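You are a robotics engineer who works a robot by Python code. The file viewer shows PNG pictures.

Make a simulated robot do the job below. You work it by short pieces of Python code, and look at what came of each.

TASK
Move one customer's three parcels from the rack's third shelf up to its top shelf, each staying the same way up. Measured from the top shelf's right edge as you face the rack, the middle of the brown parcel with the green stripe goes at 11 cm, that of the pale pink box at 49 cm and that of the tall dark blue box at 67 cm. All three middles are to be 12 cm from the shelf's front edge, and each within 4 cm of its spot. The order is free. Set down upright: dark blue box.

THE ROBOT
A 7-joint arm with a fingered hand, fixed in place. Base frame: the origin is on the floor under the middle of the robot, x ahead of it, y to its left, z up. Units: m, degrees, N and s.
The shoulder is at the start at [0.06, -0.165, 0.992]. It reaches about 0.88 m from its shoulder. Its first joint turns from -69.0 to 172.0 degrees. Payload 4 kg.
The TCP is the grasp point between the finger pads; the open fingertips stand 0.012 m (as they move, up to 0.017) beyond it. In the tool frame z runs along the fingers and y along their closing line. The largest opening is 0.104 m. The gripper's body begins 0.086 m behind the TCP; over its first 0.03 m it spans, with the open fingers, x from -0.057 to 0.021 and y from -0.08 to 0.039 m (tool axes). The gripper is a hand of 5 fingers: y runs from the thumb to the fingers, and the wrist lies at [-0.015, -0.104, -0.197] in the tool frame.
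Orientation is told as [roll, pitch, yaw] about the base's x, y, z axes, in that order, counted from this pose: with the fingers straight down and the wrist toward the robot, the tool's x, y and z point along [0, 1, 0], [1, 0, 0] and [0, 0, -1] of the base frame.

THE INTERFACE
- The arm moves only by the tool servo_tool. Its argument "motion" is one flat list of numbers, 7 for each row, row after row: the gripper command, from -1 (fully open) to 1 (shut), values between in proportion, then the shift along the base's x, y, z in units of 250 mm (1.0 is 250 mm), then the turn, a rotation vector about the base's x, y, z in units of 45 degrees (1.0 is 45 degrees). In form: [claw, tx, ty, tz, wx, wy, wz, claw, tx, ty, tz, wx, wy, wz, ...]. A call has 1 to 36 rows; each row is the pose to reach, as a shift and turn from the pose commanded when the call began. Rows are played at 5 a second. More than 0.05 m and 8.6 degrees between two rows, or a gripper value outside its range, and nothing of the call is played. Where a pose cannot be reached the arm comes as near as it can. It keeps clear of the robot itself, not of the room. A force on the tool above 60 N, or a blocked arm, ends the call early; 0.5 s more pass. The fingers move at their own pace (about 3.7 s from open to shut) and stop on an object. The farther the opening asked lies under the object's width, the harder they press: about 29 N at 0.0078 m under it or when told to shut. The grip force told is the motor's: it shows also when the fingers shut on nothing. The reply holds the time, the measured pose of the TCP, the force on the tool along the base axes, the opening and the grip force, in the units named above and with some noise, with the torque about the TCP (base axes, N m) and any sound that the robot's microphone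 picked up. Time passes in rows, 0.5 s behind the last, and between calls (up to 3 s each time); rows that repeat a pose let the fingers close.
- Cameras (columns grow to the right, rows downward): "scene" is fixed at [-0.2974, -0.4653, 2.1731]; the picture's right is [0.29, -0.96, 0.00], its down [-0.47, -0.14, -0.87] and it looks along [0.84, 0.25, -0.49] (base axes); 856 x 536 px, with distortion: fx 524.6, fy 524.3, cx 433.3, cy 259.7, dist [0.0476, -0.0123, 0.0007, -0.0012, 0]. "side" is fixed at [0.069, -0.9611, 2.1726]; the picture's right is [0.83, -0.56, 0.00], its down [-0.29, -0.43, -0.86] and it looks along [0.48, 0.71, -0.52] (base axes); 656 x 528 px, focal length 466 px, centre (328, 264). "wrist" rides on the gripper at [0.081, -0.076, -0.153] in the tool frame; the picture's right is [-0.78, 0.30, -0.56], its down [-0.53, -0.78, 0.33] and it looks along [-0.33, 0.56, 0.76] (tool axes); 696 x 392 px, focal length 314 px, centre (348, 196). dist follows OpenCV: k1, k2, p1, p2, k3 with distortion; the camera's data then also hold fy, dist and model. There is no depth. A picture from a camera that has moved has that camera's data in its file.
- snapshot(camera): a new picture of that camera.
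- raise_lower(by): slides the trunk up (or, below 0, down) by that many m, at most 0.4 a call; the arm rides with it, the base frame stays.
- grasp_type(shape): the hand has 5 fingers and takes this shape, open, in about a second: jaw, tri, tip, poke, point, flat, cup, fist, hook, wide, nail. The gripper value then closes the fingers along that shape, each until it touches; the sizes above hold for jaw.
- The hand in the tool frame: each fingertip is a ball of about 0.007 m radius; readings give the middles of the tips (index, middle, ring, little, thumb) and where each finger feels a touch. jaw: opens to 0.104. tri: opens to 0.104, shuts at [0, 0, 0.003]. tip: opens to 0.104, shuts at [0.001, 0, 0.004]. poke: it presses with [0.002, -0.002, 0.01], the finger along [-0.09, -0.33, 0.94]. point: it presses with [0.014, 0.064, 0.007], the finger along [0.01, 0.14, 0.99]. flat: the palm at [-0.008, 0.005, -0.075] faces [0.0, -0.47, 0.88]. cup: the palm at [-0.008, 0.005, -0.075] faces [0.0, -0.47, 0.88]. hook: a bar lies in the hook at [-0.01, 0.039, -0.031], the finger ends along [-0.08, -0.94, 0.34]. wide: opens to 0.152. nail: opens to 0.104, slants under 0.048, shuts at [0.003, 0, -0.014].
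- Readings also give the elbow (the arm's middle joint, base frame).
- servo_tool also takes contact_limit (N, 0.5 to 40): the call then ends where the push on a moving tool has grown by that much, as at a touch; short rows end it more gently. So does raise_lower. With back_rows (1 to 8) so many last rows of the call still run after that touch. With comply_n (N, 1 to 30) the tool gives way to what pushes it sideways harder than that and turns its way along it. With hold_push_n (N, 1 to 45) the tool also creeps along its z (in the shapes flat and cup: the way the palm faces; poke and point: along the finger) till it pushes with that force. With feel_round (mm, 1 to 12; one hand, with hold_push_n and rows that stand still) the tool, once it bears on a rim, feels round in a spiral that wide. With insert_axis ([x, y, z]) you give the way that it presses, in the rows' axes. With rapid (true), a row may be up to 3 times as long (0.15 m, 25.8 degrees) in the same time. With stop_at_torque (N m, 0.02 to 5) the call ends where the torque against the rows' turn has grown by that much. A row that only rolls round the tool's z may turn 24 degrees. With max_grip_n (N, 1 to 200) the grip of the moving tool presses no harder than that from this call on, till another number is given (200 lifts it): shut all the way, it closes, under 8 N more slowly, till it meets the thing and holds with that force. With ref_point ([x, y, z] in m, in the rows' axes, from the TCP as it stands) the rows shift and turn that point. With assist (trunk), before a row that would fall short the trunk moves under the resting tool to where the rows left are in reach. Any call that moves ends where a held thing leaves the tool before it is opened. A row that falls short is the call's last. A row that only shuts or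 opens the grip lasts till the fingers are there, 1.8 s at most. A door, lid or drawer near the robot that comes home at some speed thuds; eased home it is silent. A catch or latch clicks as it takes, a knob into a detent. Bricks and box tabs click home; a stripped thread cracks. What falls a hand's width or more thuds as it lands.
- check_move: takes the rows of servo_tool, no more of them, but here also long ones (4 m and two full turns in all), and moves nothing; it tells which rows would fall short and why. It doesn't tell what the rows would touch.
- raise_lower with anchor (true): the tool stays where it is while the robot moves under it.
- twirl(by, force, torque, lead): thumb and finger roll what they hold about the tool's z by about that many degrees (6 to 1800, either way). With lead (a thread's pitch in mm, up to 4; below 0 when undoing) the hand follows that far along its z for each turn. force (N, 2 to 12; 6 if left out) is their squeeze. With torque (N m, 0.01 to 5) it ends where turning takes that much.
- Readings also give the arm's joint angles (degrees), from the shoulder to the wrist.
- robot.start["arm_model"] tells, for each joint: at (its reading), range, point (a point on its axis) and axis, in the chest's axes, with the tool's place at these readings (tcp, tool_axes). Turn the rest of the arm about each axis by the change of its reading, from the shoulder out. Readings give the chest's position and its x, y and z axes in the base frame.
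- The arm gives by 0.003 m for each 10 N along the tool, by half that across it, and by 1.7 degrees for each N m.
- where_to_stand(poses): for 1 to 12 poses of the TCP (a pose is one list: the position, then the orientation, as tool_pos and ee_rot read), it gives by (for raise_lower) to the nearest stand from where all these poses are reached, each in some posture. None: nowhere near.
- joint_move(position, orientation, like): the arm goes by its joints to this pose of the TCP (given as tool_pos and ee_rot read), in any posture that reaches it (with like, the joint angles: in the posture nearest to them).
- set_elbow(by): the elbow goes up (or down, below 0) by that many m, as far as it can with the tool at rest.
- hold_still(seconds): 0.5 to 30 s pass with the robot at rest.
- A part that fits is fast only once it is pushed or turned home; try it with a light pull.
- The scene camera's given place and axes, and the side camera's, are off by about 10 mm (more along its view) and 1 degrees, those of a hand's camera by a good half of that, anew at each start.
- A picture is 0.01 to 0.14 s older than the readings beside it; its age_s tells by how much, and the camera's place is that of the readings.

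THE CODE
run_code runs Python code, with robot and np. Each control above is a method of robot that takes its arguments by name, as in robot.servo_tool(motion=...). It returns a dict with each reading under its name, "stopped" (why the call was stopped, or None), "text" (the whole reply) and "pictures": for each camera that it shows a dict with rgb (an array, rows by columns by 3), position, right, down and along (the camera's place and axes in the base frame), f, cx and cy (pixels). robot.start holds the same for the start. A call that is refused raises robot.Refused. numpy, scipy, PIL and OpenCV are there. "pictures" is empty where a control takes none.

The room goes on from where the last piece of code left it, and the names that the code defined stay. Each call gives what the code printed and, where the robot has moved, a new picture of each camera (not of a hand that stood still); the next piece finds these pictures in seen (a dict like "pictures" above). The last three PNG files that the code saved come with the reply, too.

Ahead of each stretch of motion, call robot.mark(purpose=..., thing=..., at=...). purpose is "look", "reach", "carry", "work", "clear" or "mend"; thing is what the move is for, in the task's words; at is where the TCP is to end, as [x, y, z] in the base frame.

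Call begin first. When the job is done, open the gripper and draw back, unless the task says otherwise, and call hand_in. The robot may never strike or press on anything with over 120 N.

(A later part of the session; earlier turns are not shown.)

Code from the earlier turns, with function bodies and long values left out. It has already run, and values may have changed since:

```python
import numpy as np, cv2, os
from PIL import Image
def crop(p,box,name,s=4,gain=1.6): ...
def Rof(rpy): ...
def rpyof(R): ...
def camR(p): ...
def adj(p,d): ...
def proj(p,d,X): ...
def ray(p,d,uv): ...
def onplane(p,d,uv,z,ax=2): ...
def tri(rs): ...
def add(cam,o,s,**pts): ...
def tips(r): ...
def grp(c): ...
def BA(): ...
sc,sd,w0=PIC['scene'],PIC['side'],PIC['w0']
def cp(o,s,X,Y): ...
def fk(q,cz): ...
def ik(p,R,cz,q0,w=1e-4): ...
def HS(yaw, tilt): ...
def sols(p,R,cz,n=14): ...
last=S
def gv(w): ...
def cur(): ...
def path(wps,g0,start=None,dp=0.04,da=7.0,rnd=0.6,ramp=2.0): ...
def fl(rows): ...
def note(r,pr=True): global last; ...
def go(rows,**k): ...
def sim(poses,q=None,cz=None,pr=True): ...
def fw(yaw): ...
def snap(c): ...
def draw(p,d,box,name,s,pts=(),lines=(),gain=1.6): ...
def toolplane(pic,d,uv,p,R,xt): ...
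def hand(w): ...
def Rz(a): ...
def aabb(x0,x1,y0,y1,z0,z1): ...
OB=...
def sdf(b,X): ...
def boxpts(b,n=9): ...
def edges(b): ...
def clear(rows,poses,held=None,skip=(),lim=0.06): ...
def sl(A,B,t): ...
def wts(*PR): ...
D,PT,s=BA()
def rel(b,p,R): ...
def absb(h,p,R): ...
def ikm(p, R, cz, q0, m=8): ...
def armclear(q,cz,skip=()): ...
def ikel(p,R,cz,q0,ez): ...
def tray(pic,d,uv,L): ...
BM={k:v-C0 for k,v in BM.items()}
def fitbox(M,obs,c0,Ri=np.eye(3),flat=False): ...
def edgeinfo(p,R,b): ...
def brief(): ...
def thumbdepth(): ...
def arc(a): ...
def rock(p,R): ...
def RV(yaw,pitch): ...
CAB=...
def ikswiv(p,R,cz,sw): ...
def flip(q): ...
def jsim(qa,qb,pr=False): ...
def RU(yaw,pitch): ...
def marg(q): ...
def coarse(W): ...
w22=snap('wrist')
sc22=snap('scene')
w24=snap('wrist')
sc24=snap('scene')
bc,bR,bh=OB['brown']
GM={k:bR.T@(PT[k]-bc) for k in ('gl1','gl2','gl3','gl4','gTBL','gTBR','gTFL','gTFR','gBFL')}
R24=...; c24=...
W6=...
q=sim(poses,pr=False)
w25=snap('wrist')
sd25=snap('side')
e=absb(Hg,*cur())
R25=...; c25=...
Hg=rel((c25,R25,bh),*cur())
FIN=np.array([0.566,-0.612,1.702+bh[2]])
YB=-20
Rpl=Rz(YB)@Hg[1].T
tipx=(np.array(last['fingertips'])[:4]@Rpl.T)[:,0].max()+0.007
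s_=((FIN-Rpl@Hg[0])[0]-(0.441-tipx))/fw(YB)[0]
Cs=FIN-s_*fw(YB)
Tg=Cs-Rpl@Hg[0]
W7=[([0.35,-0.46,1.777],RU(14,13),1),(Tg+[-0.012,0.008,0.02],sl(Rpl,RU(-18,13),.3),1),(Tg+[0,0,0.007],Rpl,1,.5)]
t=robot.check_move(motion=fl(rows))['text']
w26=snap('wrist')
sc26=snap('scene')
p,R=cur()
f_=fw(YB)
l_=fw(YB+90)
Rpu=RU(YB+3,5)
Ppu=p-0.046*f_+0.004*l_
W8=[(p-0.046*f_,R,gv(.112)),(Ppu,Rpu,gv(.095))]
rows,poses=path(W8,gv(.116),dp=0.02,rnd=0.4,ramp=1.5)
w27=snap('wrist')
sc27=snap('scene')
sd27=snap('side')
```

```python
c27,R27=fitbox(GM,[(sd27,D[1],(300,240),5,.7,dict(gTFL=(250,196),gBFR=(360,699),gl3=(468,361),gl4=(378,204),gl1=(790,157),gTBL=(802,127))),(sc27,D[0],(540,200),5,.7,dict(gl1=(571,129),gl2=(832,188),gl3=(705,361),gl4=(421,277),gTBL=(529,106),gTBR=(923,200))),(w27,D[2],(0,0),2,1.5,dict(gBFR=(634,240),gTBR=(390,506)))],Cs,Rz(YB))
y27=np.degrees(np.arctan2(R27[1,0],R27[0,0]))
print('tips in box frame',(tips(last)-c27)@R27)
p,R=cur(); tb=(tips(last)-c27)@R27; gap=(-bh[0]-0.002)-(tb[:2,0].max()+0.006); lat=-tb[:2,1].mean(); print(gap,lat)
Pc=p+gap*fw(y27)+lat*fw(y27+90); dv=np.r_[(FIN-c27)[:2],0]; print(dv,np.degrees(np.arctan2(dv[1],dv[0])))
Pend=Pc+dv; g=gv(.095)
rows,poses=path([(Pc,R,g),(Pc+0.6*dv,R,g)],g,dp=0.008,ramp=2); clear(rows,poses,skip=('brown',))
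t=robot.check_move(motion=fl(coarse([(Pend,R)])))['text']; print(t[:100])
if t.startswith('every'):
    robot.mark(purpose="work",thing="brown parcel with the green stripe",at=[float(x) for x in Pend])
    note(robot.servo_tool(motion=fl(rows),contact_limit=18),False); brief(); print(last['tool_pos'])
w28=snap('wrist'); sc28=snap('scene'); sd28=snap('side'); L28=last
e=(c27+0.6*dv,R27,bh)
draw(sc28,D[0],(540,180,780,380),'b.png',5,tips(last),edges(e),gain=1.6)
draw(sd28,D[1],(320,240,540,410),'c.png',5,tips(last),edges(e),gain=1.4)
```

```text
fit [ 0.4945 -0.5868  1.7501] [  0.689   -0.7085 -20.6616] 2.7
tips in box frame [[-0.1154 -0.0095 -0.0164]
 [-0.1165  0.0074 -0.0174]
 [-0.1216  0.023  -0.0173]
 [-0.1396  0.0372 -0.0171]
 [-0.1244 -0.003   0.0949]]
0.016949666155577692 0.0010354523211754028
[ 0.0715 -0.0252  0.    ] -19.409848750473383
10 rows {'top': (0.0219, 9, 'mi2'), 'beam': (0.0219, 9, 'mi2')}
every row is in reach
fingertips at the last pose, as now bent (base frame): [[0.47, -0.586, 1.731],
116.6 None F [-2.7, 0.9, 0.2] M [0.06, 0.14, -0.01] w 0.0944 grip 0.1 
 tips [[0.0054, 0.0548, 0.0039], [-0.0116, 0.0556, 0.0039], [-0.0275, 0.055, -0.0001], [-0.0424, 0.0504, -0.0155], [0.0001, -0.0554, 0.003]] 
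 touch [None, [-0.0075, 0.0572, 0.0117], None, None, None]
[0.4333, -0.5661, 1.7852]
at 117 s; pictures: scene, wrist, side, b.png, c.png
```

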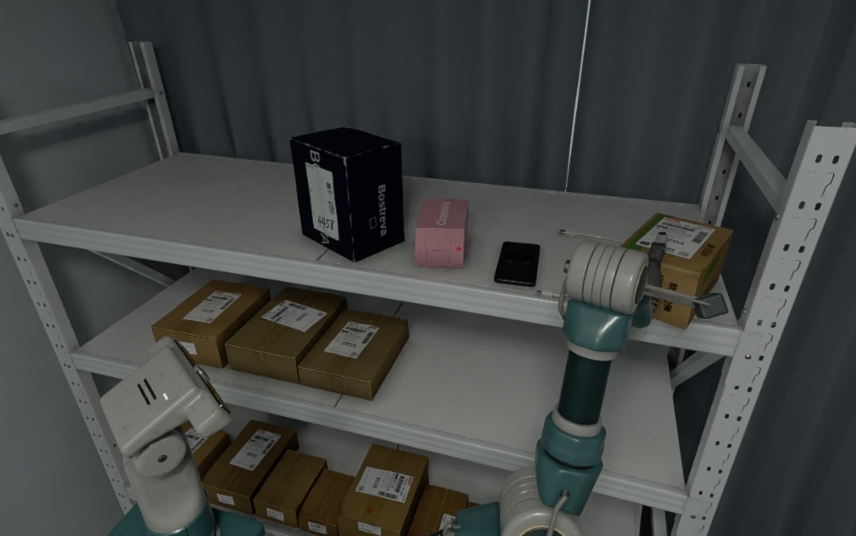

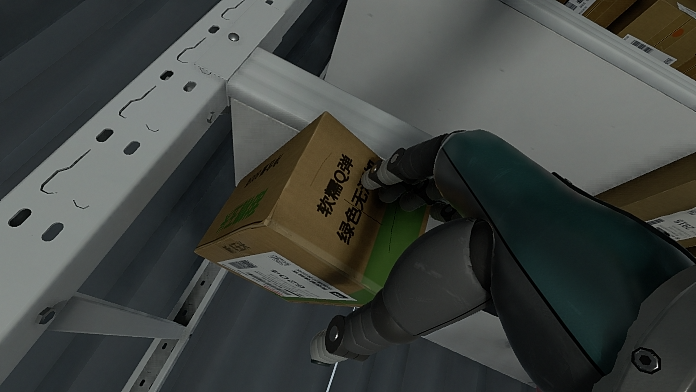

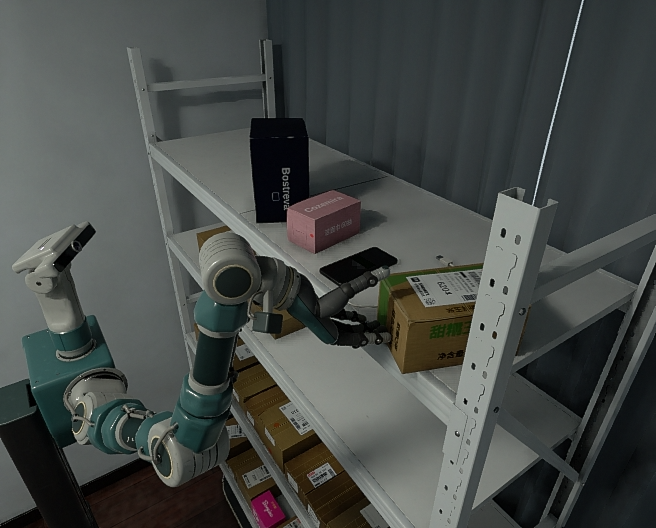

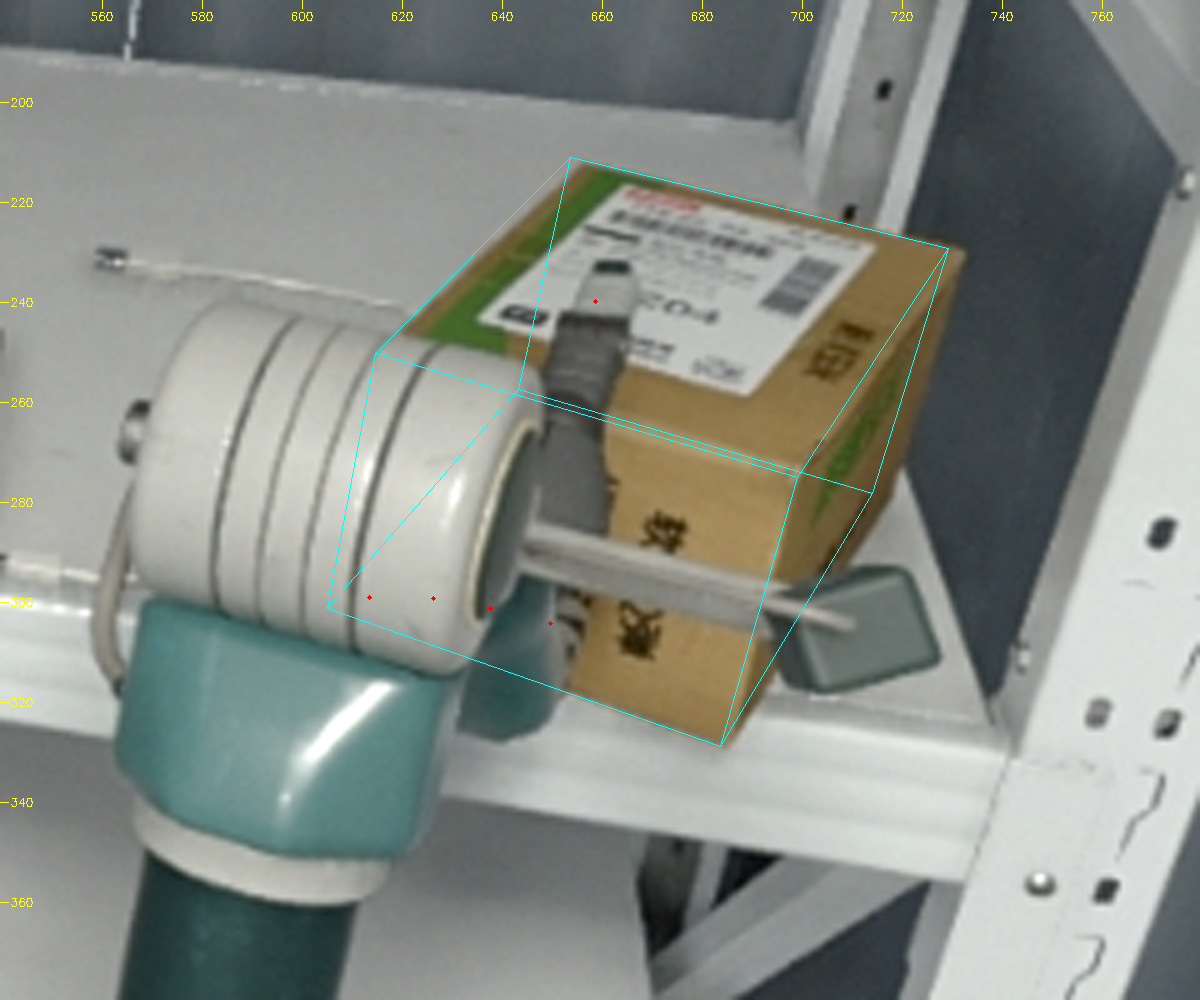

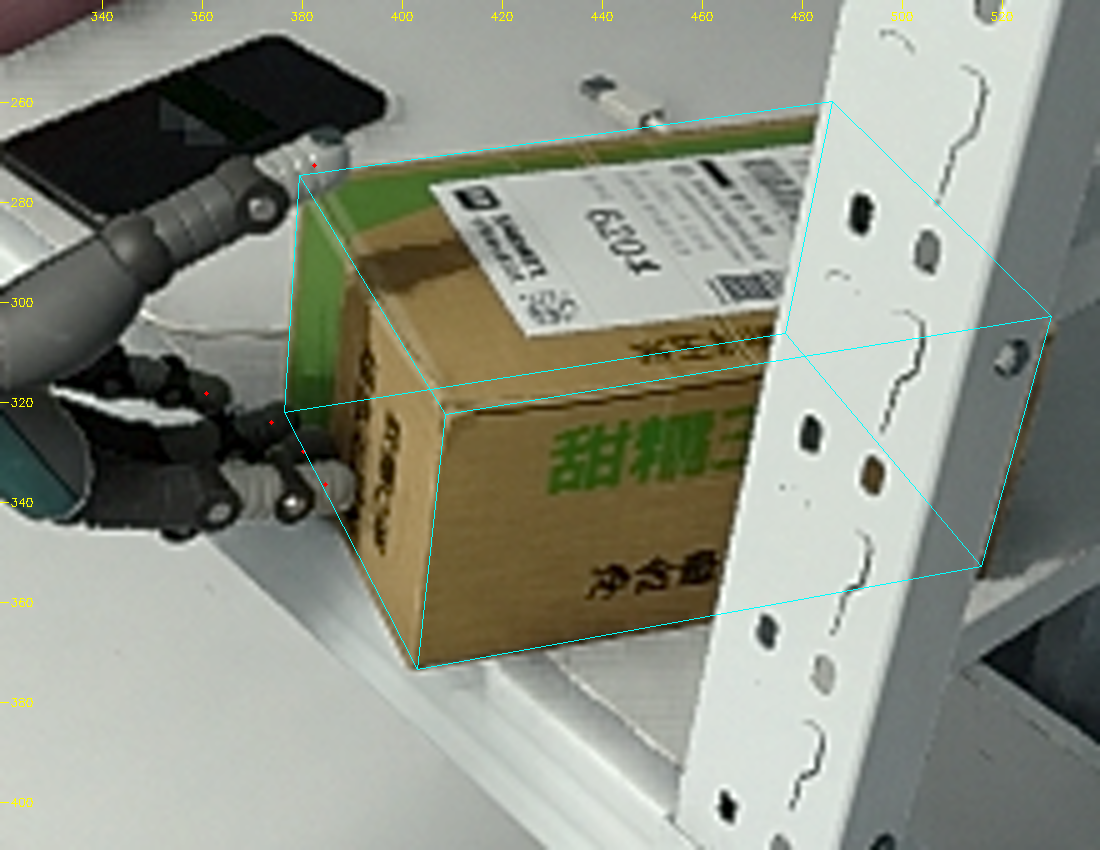

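```python
c28,R28=fitbox(GM,[(sd28,D[1],(320,240),5,.7,dict(gBFR=(415,670),gl3=(528,337),gl4=(428,185))),(sc28,D[0],(540,180),5,.7,dict(gl1=(624,183),gl2=(876,243),gl3=(749,396),gl4=(476,319),gTBL=(584,163),gTBR=(966,252)))],e[0],e[1])
dv=np.r_[(np.array([0.567,-0.611,0])-c28)[:2],0]; print(dv,np.degrees(np.arctan2(dv[1],dv[0])))
dv=np.linalg.norm(dv)*fw(-20)
p,R=cur(); Pend=p+dv
robot.mark(purpose="work",thing="brown parcel with the green stripe",at=[float(x) for x in Pend])
rows,poses=path([(Pend,R,g)],g,dp=0.008,ramp=2)
note(robot.servo_tool(motion=fl(rows),contact_limit=18),False); brief(); print(last['tool_pos'])
w29=snap('wrist')
Pout=np.array([0.33,-0.545,1.74])
rows,poses=path([(Pend-0.075*fw(-20),RU(-17,7),g),(Pout,RU(-12,12),-1)],g); clear(rows,poses,skip=('brown',))
t=robot.check_move(motion=fl(rows))['text']; print(t[:200])
if t.startswith('every'):
    robot.mark(purpose="clear",thing="brown parcel with the green stripe",at=[float(x) for x in Pout])
    go(rows)
sc30=snap('scene'); sd30=snap('side'); w30=snap('wrist')
e=(c28+dv,R28,bh)
draw(sc30,D[0],(540,180,780,380),'b.png',5,CAB,edges(e),gain=1.6)
draw(sd30,D[1],(320,240,580,410),'c.png',5,CAB,edges(e),gain=1.4)
draw(sd30,D[1],(235,105,400,270),'a.png',5,(),edges(OB['pink'])+edges(OB['blue']),gain=1.6)
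```

```text
fit [ 0.538  -0.6049  1.7507] [  0.1697  -0.8449 -21.7115] 1.6
[ 0.029  -0.0061  0.    ] -11.871148598339548
118.3 None F [-1.3, 1.4, 0.4] M [0.04, 0.11, 0.01] w 0.0943 grip 0.0 
 tips [[0.0054, 0.0548, 0.0039], [-0.0116, 0.0556, 0.0039], [-0.0275, 0.055, -0.0001], [-0.0424, 0.0504, -0.0155], [0.0001, -0.0554, 0.003]] 
 touch [None, [-0.0072, 0.0572, 0.0122], None, None, None]
[0.4599, -0.5776, 1.7856]
6 rows {'top': (0.0143, 0, 'mi1'), 'beam': (0.0143, 0, 'mi1')}
every row is in reach
fingertips at the last pose, as now bent (base frame): [[0.348, -0.554, 1.687], [0.351, -0.537, 1.687], [0.351, -0.52, 1.687], [0.338, -0.503, 1.687], [0.325, -0.543, 1.795]]
time: 120.7
tool_pos: [0.3319, -0.546, 1.7406]
ee_rot: [-178.2, 77.5, -10.5]
contact_force: [0.3, 0.6, -0.2]
torque: [-0.01, -0.02, -0.01]
grip_width: 0.1514
grip_force: 0.0
shape: wide
fingertips: [[0.0058, 0.0814, -0.0141], [-0.012, 0.0831, -0.013], [-0.0282, 0.0842, -0.0164], [-0.045, 0.0774, -0.0369], [-0.0004, -0.0841, -0.0161]]
joint angles: [144.4, 79.5, -59.0, 87.8, -104.7, 111.4, 8.3]
elbow: [0.0979, -0.4945, 1.4843]
joints allow a turn about the tool's z of: [340.0, -280.0]
trunk travel left (down, up): [-0.907, 0.003]
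chest position: [0.0014, -0.0053, 1.4123]
chest axes: [[1.0, 0.0, -0.0007], [0.0, 1.0, 0.0043], [0.0007, -0.0043, 1.0]]
at 121 s; pictures: scene, wrist, side, b.png, c.png, a.png
```

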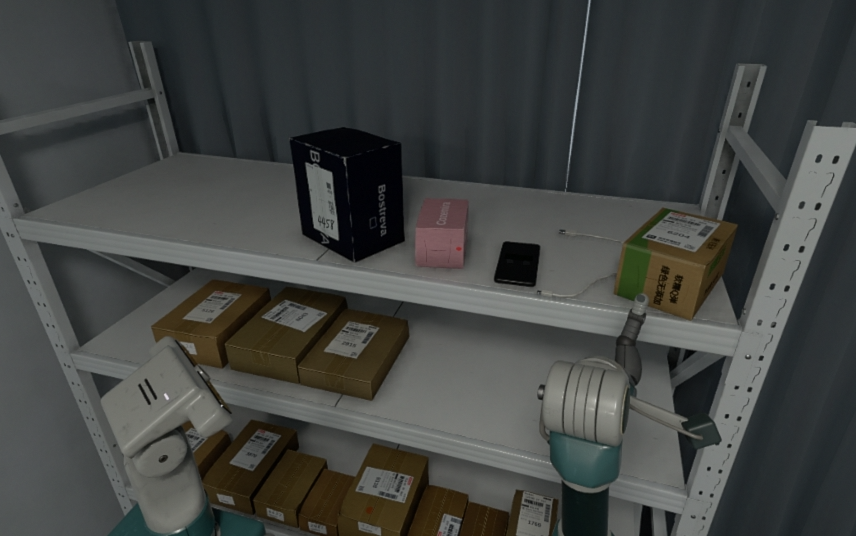

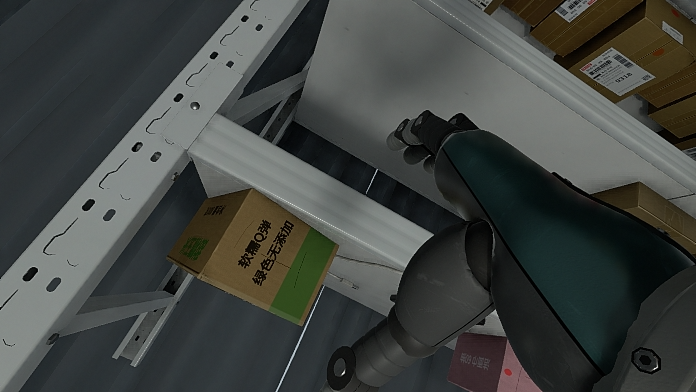

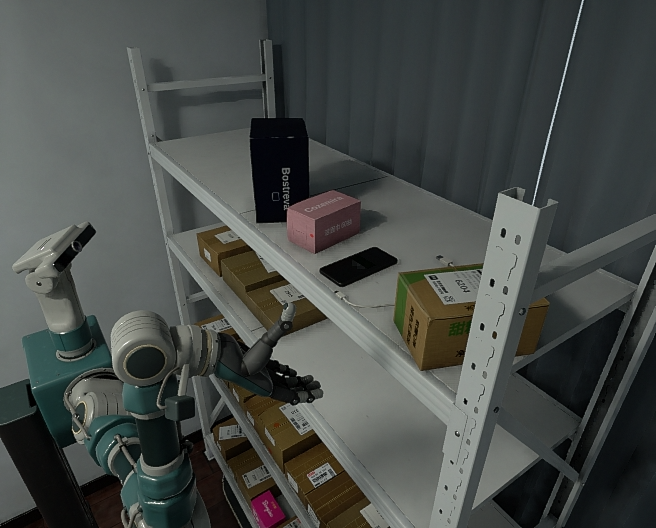

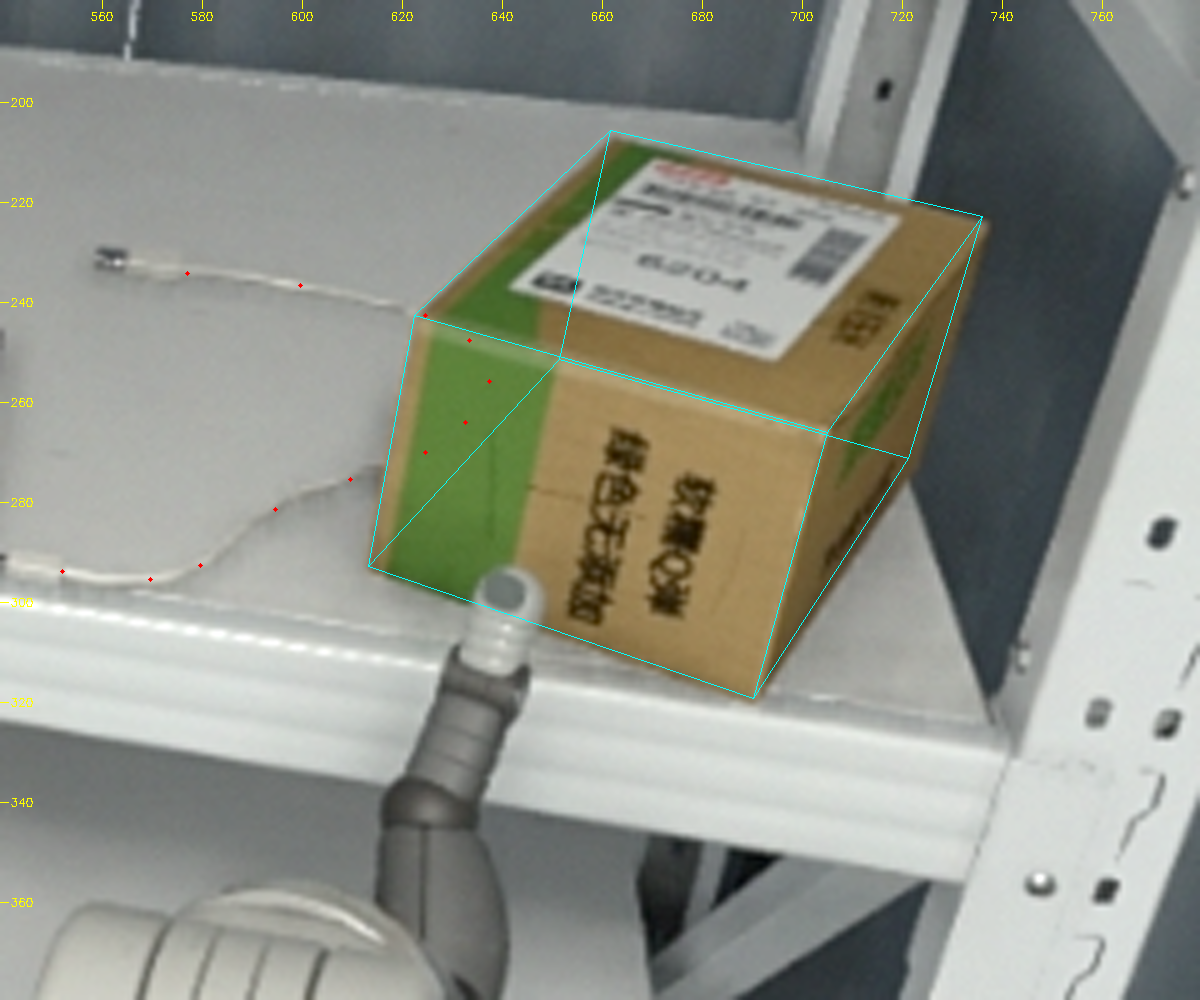

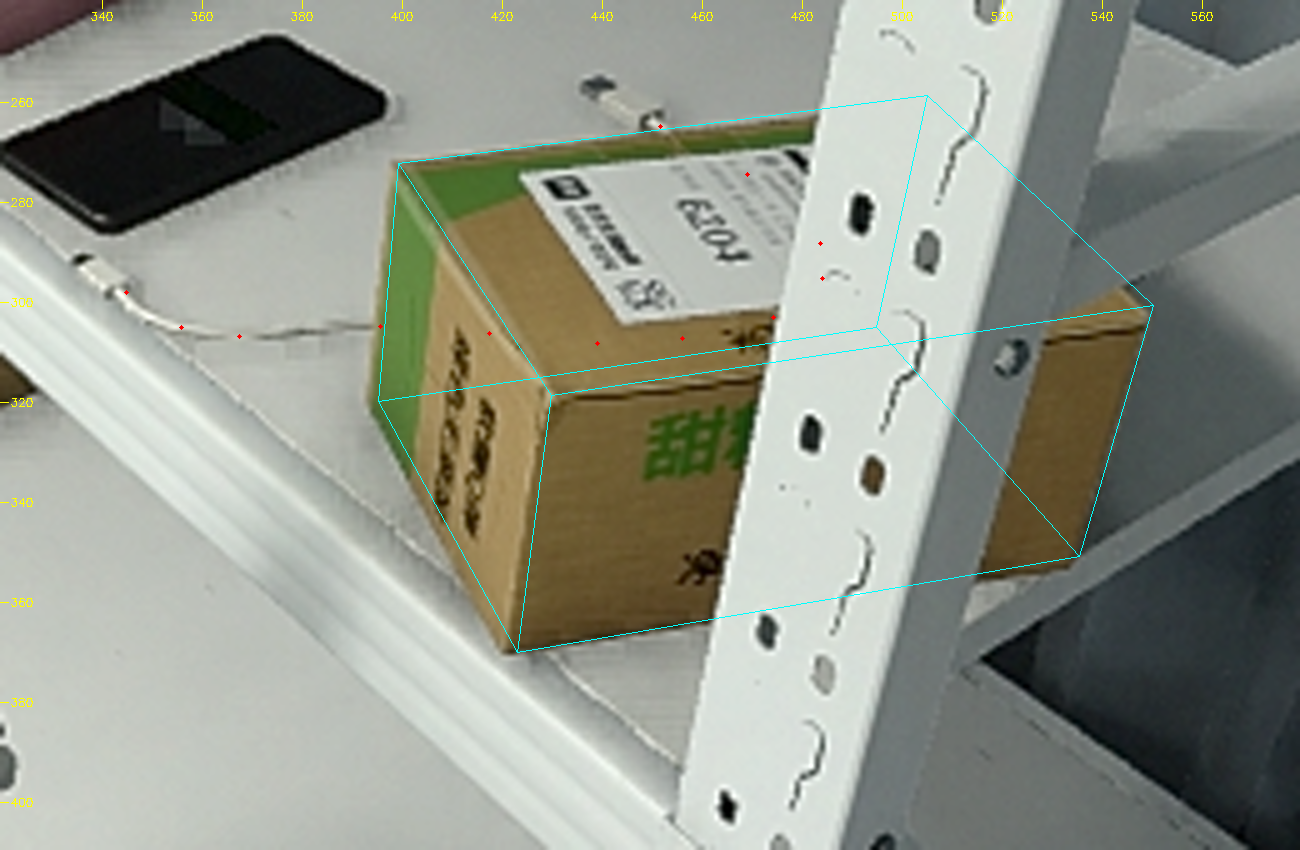

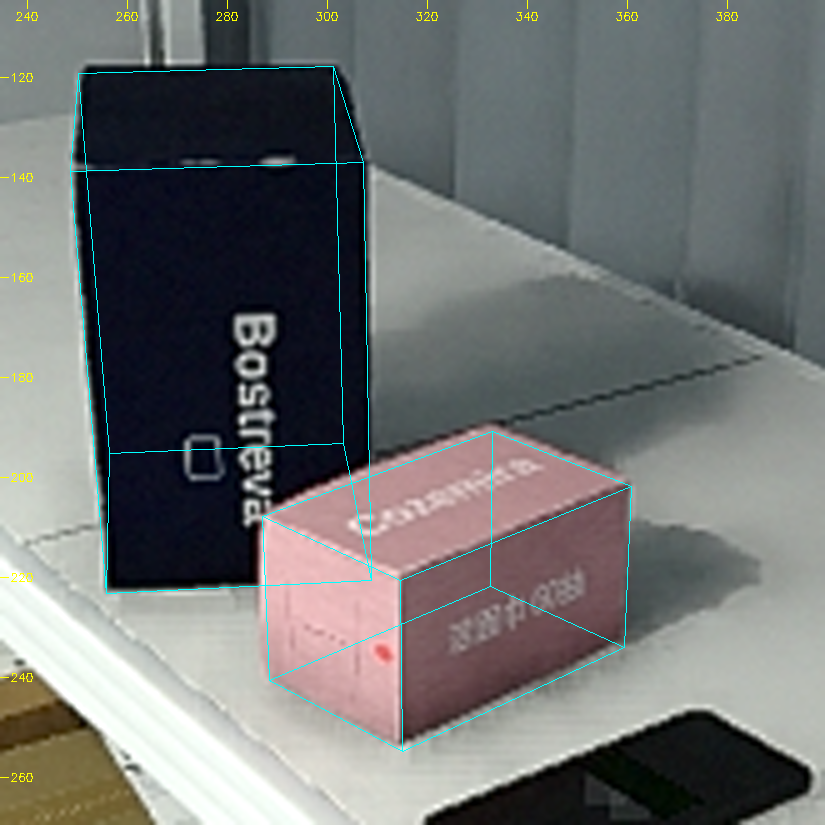

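```python
c30,R30=fitbox(GM,[(sd30,D[1],(320,240),5,.7,dict(gBFR=(508,655),gl3=(623,325),gl4=(519,173),gTBR=(1148,310))),(sc30,D[0],(540,180),5,.7,dict(gl1=(653,158),gl2=(902,216),gl3=(778,361),gl4=(508,288),gTBL=(612,137),gTBR=(990,225)))],e[0],e[1])
cB,RB=fitbox(BM,[(sc22,D[0],(270,110),4,.6,dict(lTL=(139,207),lTR=(249,245),lBR=(278,524),lBL=(174,470),BFR=(339,613),TFR=(302,192),TBR=(524,137))),(sd30,D[1],(235,105),5,.8,dict(TFR=(72,168),TBR=(367,162),BFR=(105,590)))],OB['blue'][0],OB['blue'][1])
cP=np.mean([tri([ray(sc22,D[0],cp((270,110),4,*a)),ray(sd30,D[1],cp((235,105),5,*b))]) for a,b in [((622,353),(491,425)),((796,360),(631,485)),((778,476),(398,573)),((584,470),(259,512))]],0)
for n,c,t in (('brown',c30,11),('pink',cP,49),('blue',cB,67)):
    a,b=(c[1]+.7035)*100,(c[0]-.45)*100; print(n,'from right %.1f, from front %.1f, off %.1f cm'%(a,b,np.hypot(a-t,b-12)))
def gray(p): x=cv2.GaussianBlur(p['rgb'].astype(np.float32).mean(2),(3,3),0); return x/np.median(x[60:140,200:280])
print('change around blue/pink since measured',np.abs(gray(sc30)-gray(sc22))[120:275,285:475].mean())
d=np.abs(gray(sc30)-gray(sc)); Image.fromarray(cv2.resize(np.clip(d*400,0,255).astype(np.uint8),None,fx=1.5,fy=1.5)).save('a.png')
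```

```text
fit [ 0.5637 -0.6154  1.751 ] [  0.197   -0.919  -21.8442] 2.3
fit [ 0.5679 -0.0256  1.8039] [  0.2107   0.432  -27.0011] 2.5
brown from right 8.8, from front 11.4, off 2.3 cm
pink from right 48.8, from front 12.0, off 0.2 cm
blue from right 67.8, from front 11.8, off 0.8 cm
change around blue/pink since measured 0.008936445
at 121 s; pictures: a.png
```

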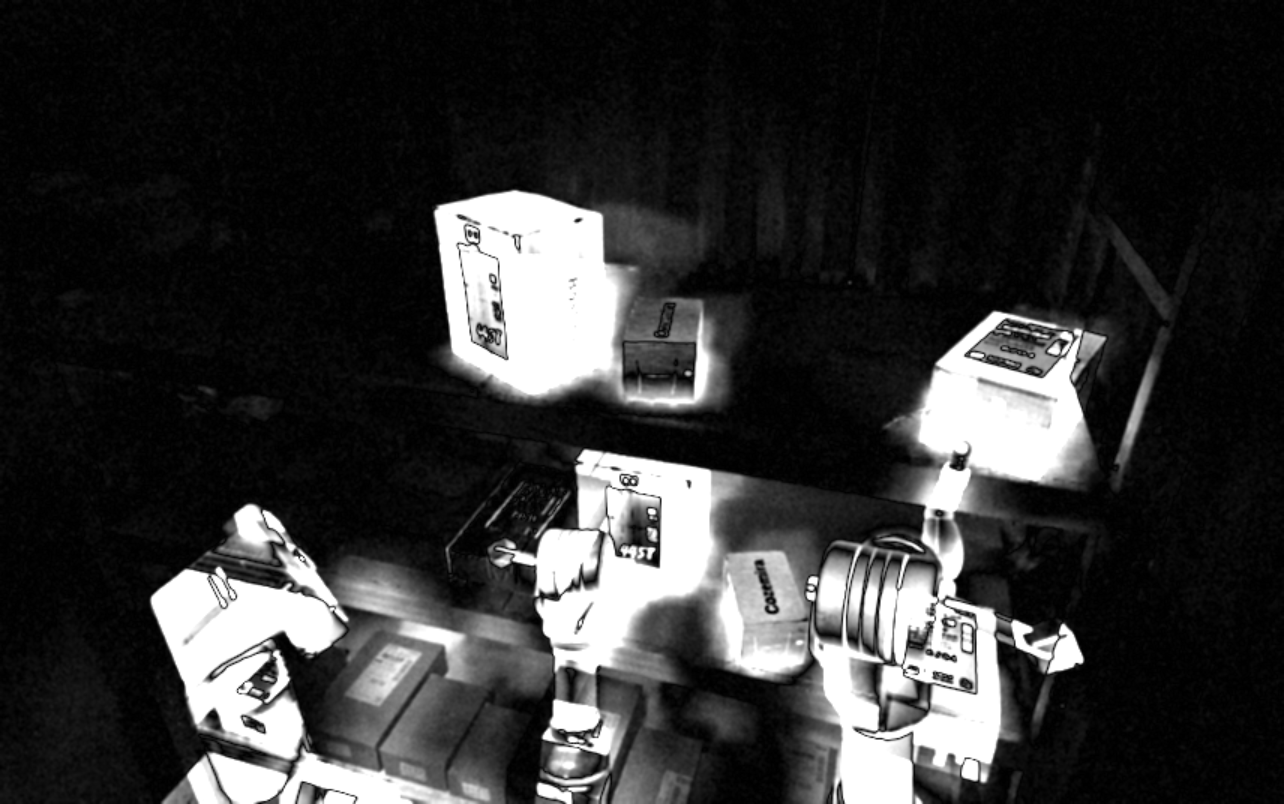

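Request:
hand_in()

```text
Handed in.
```

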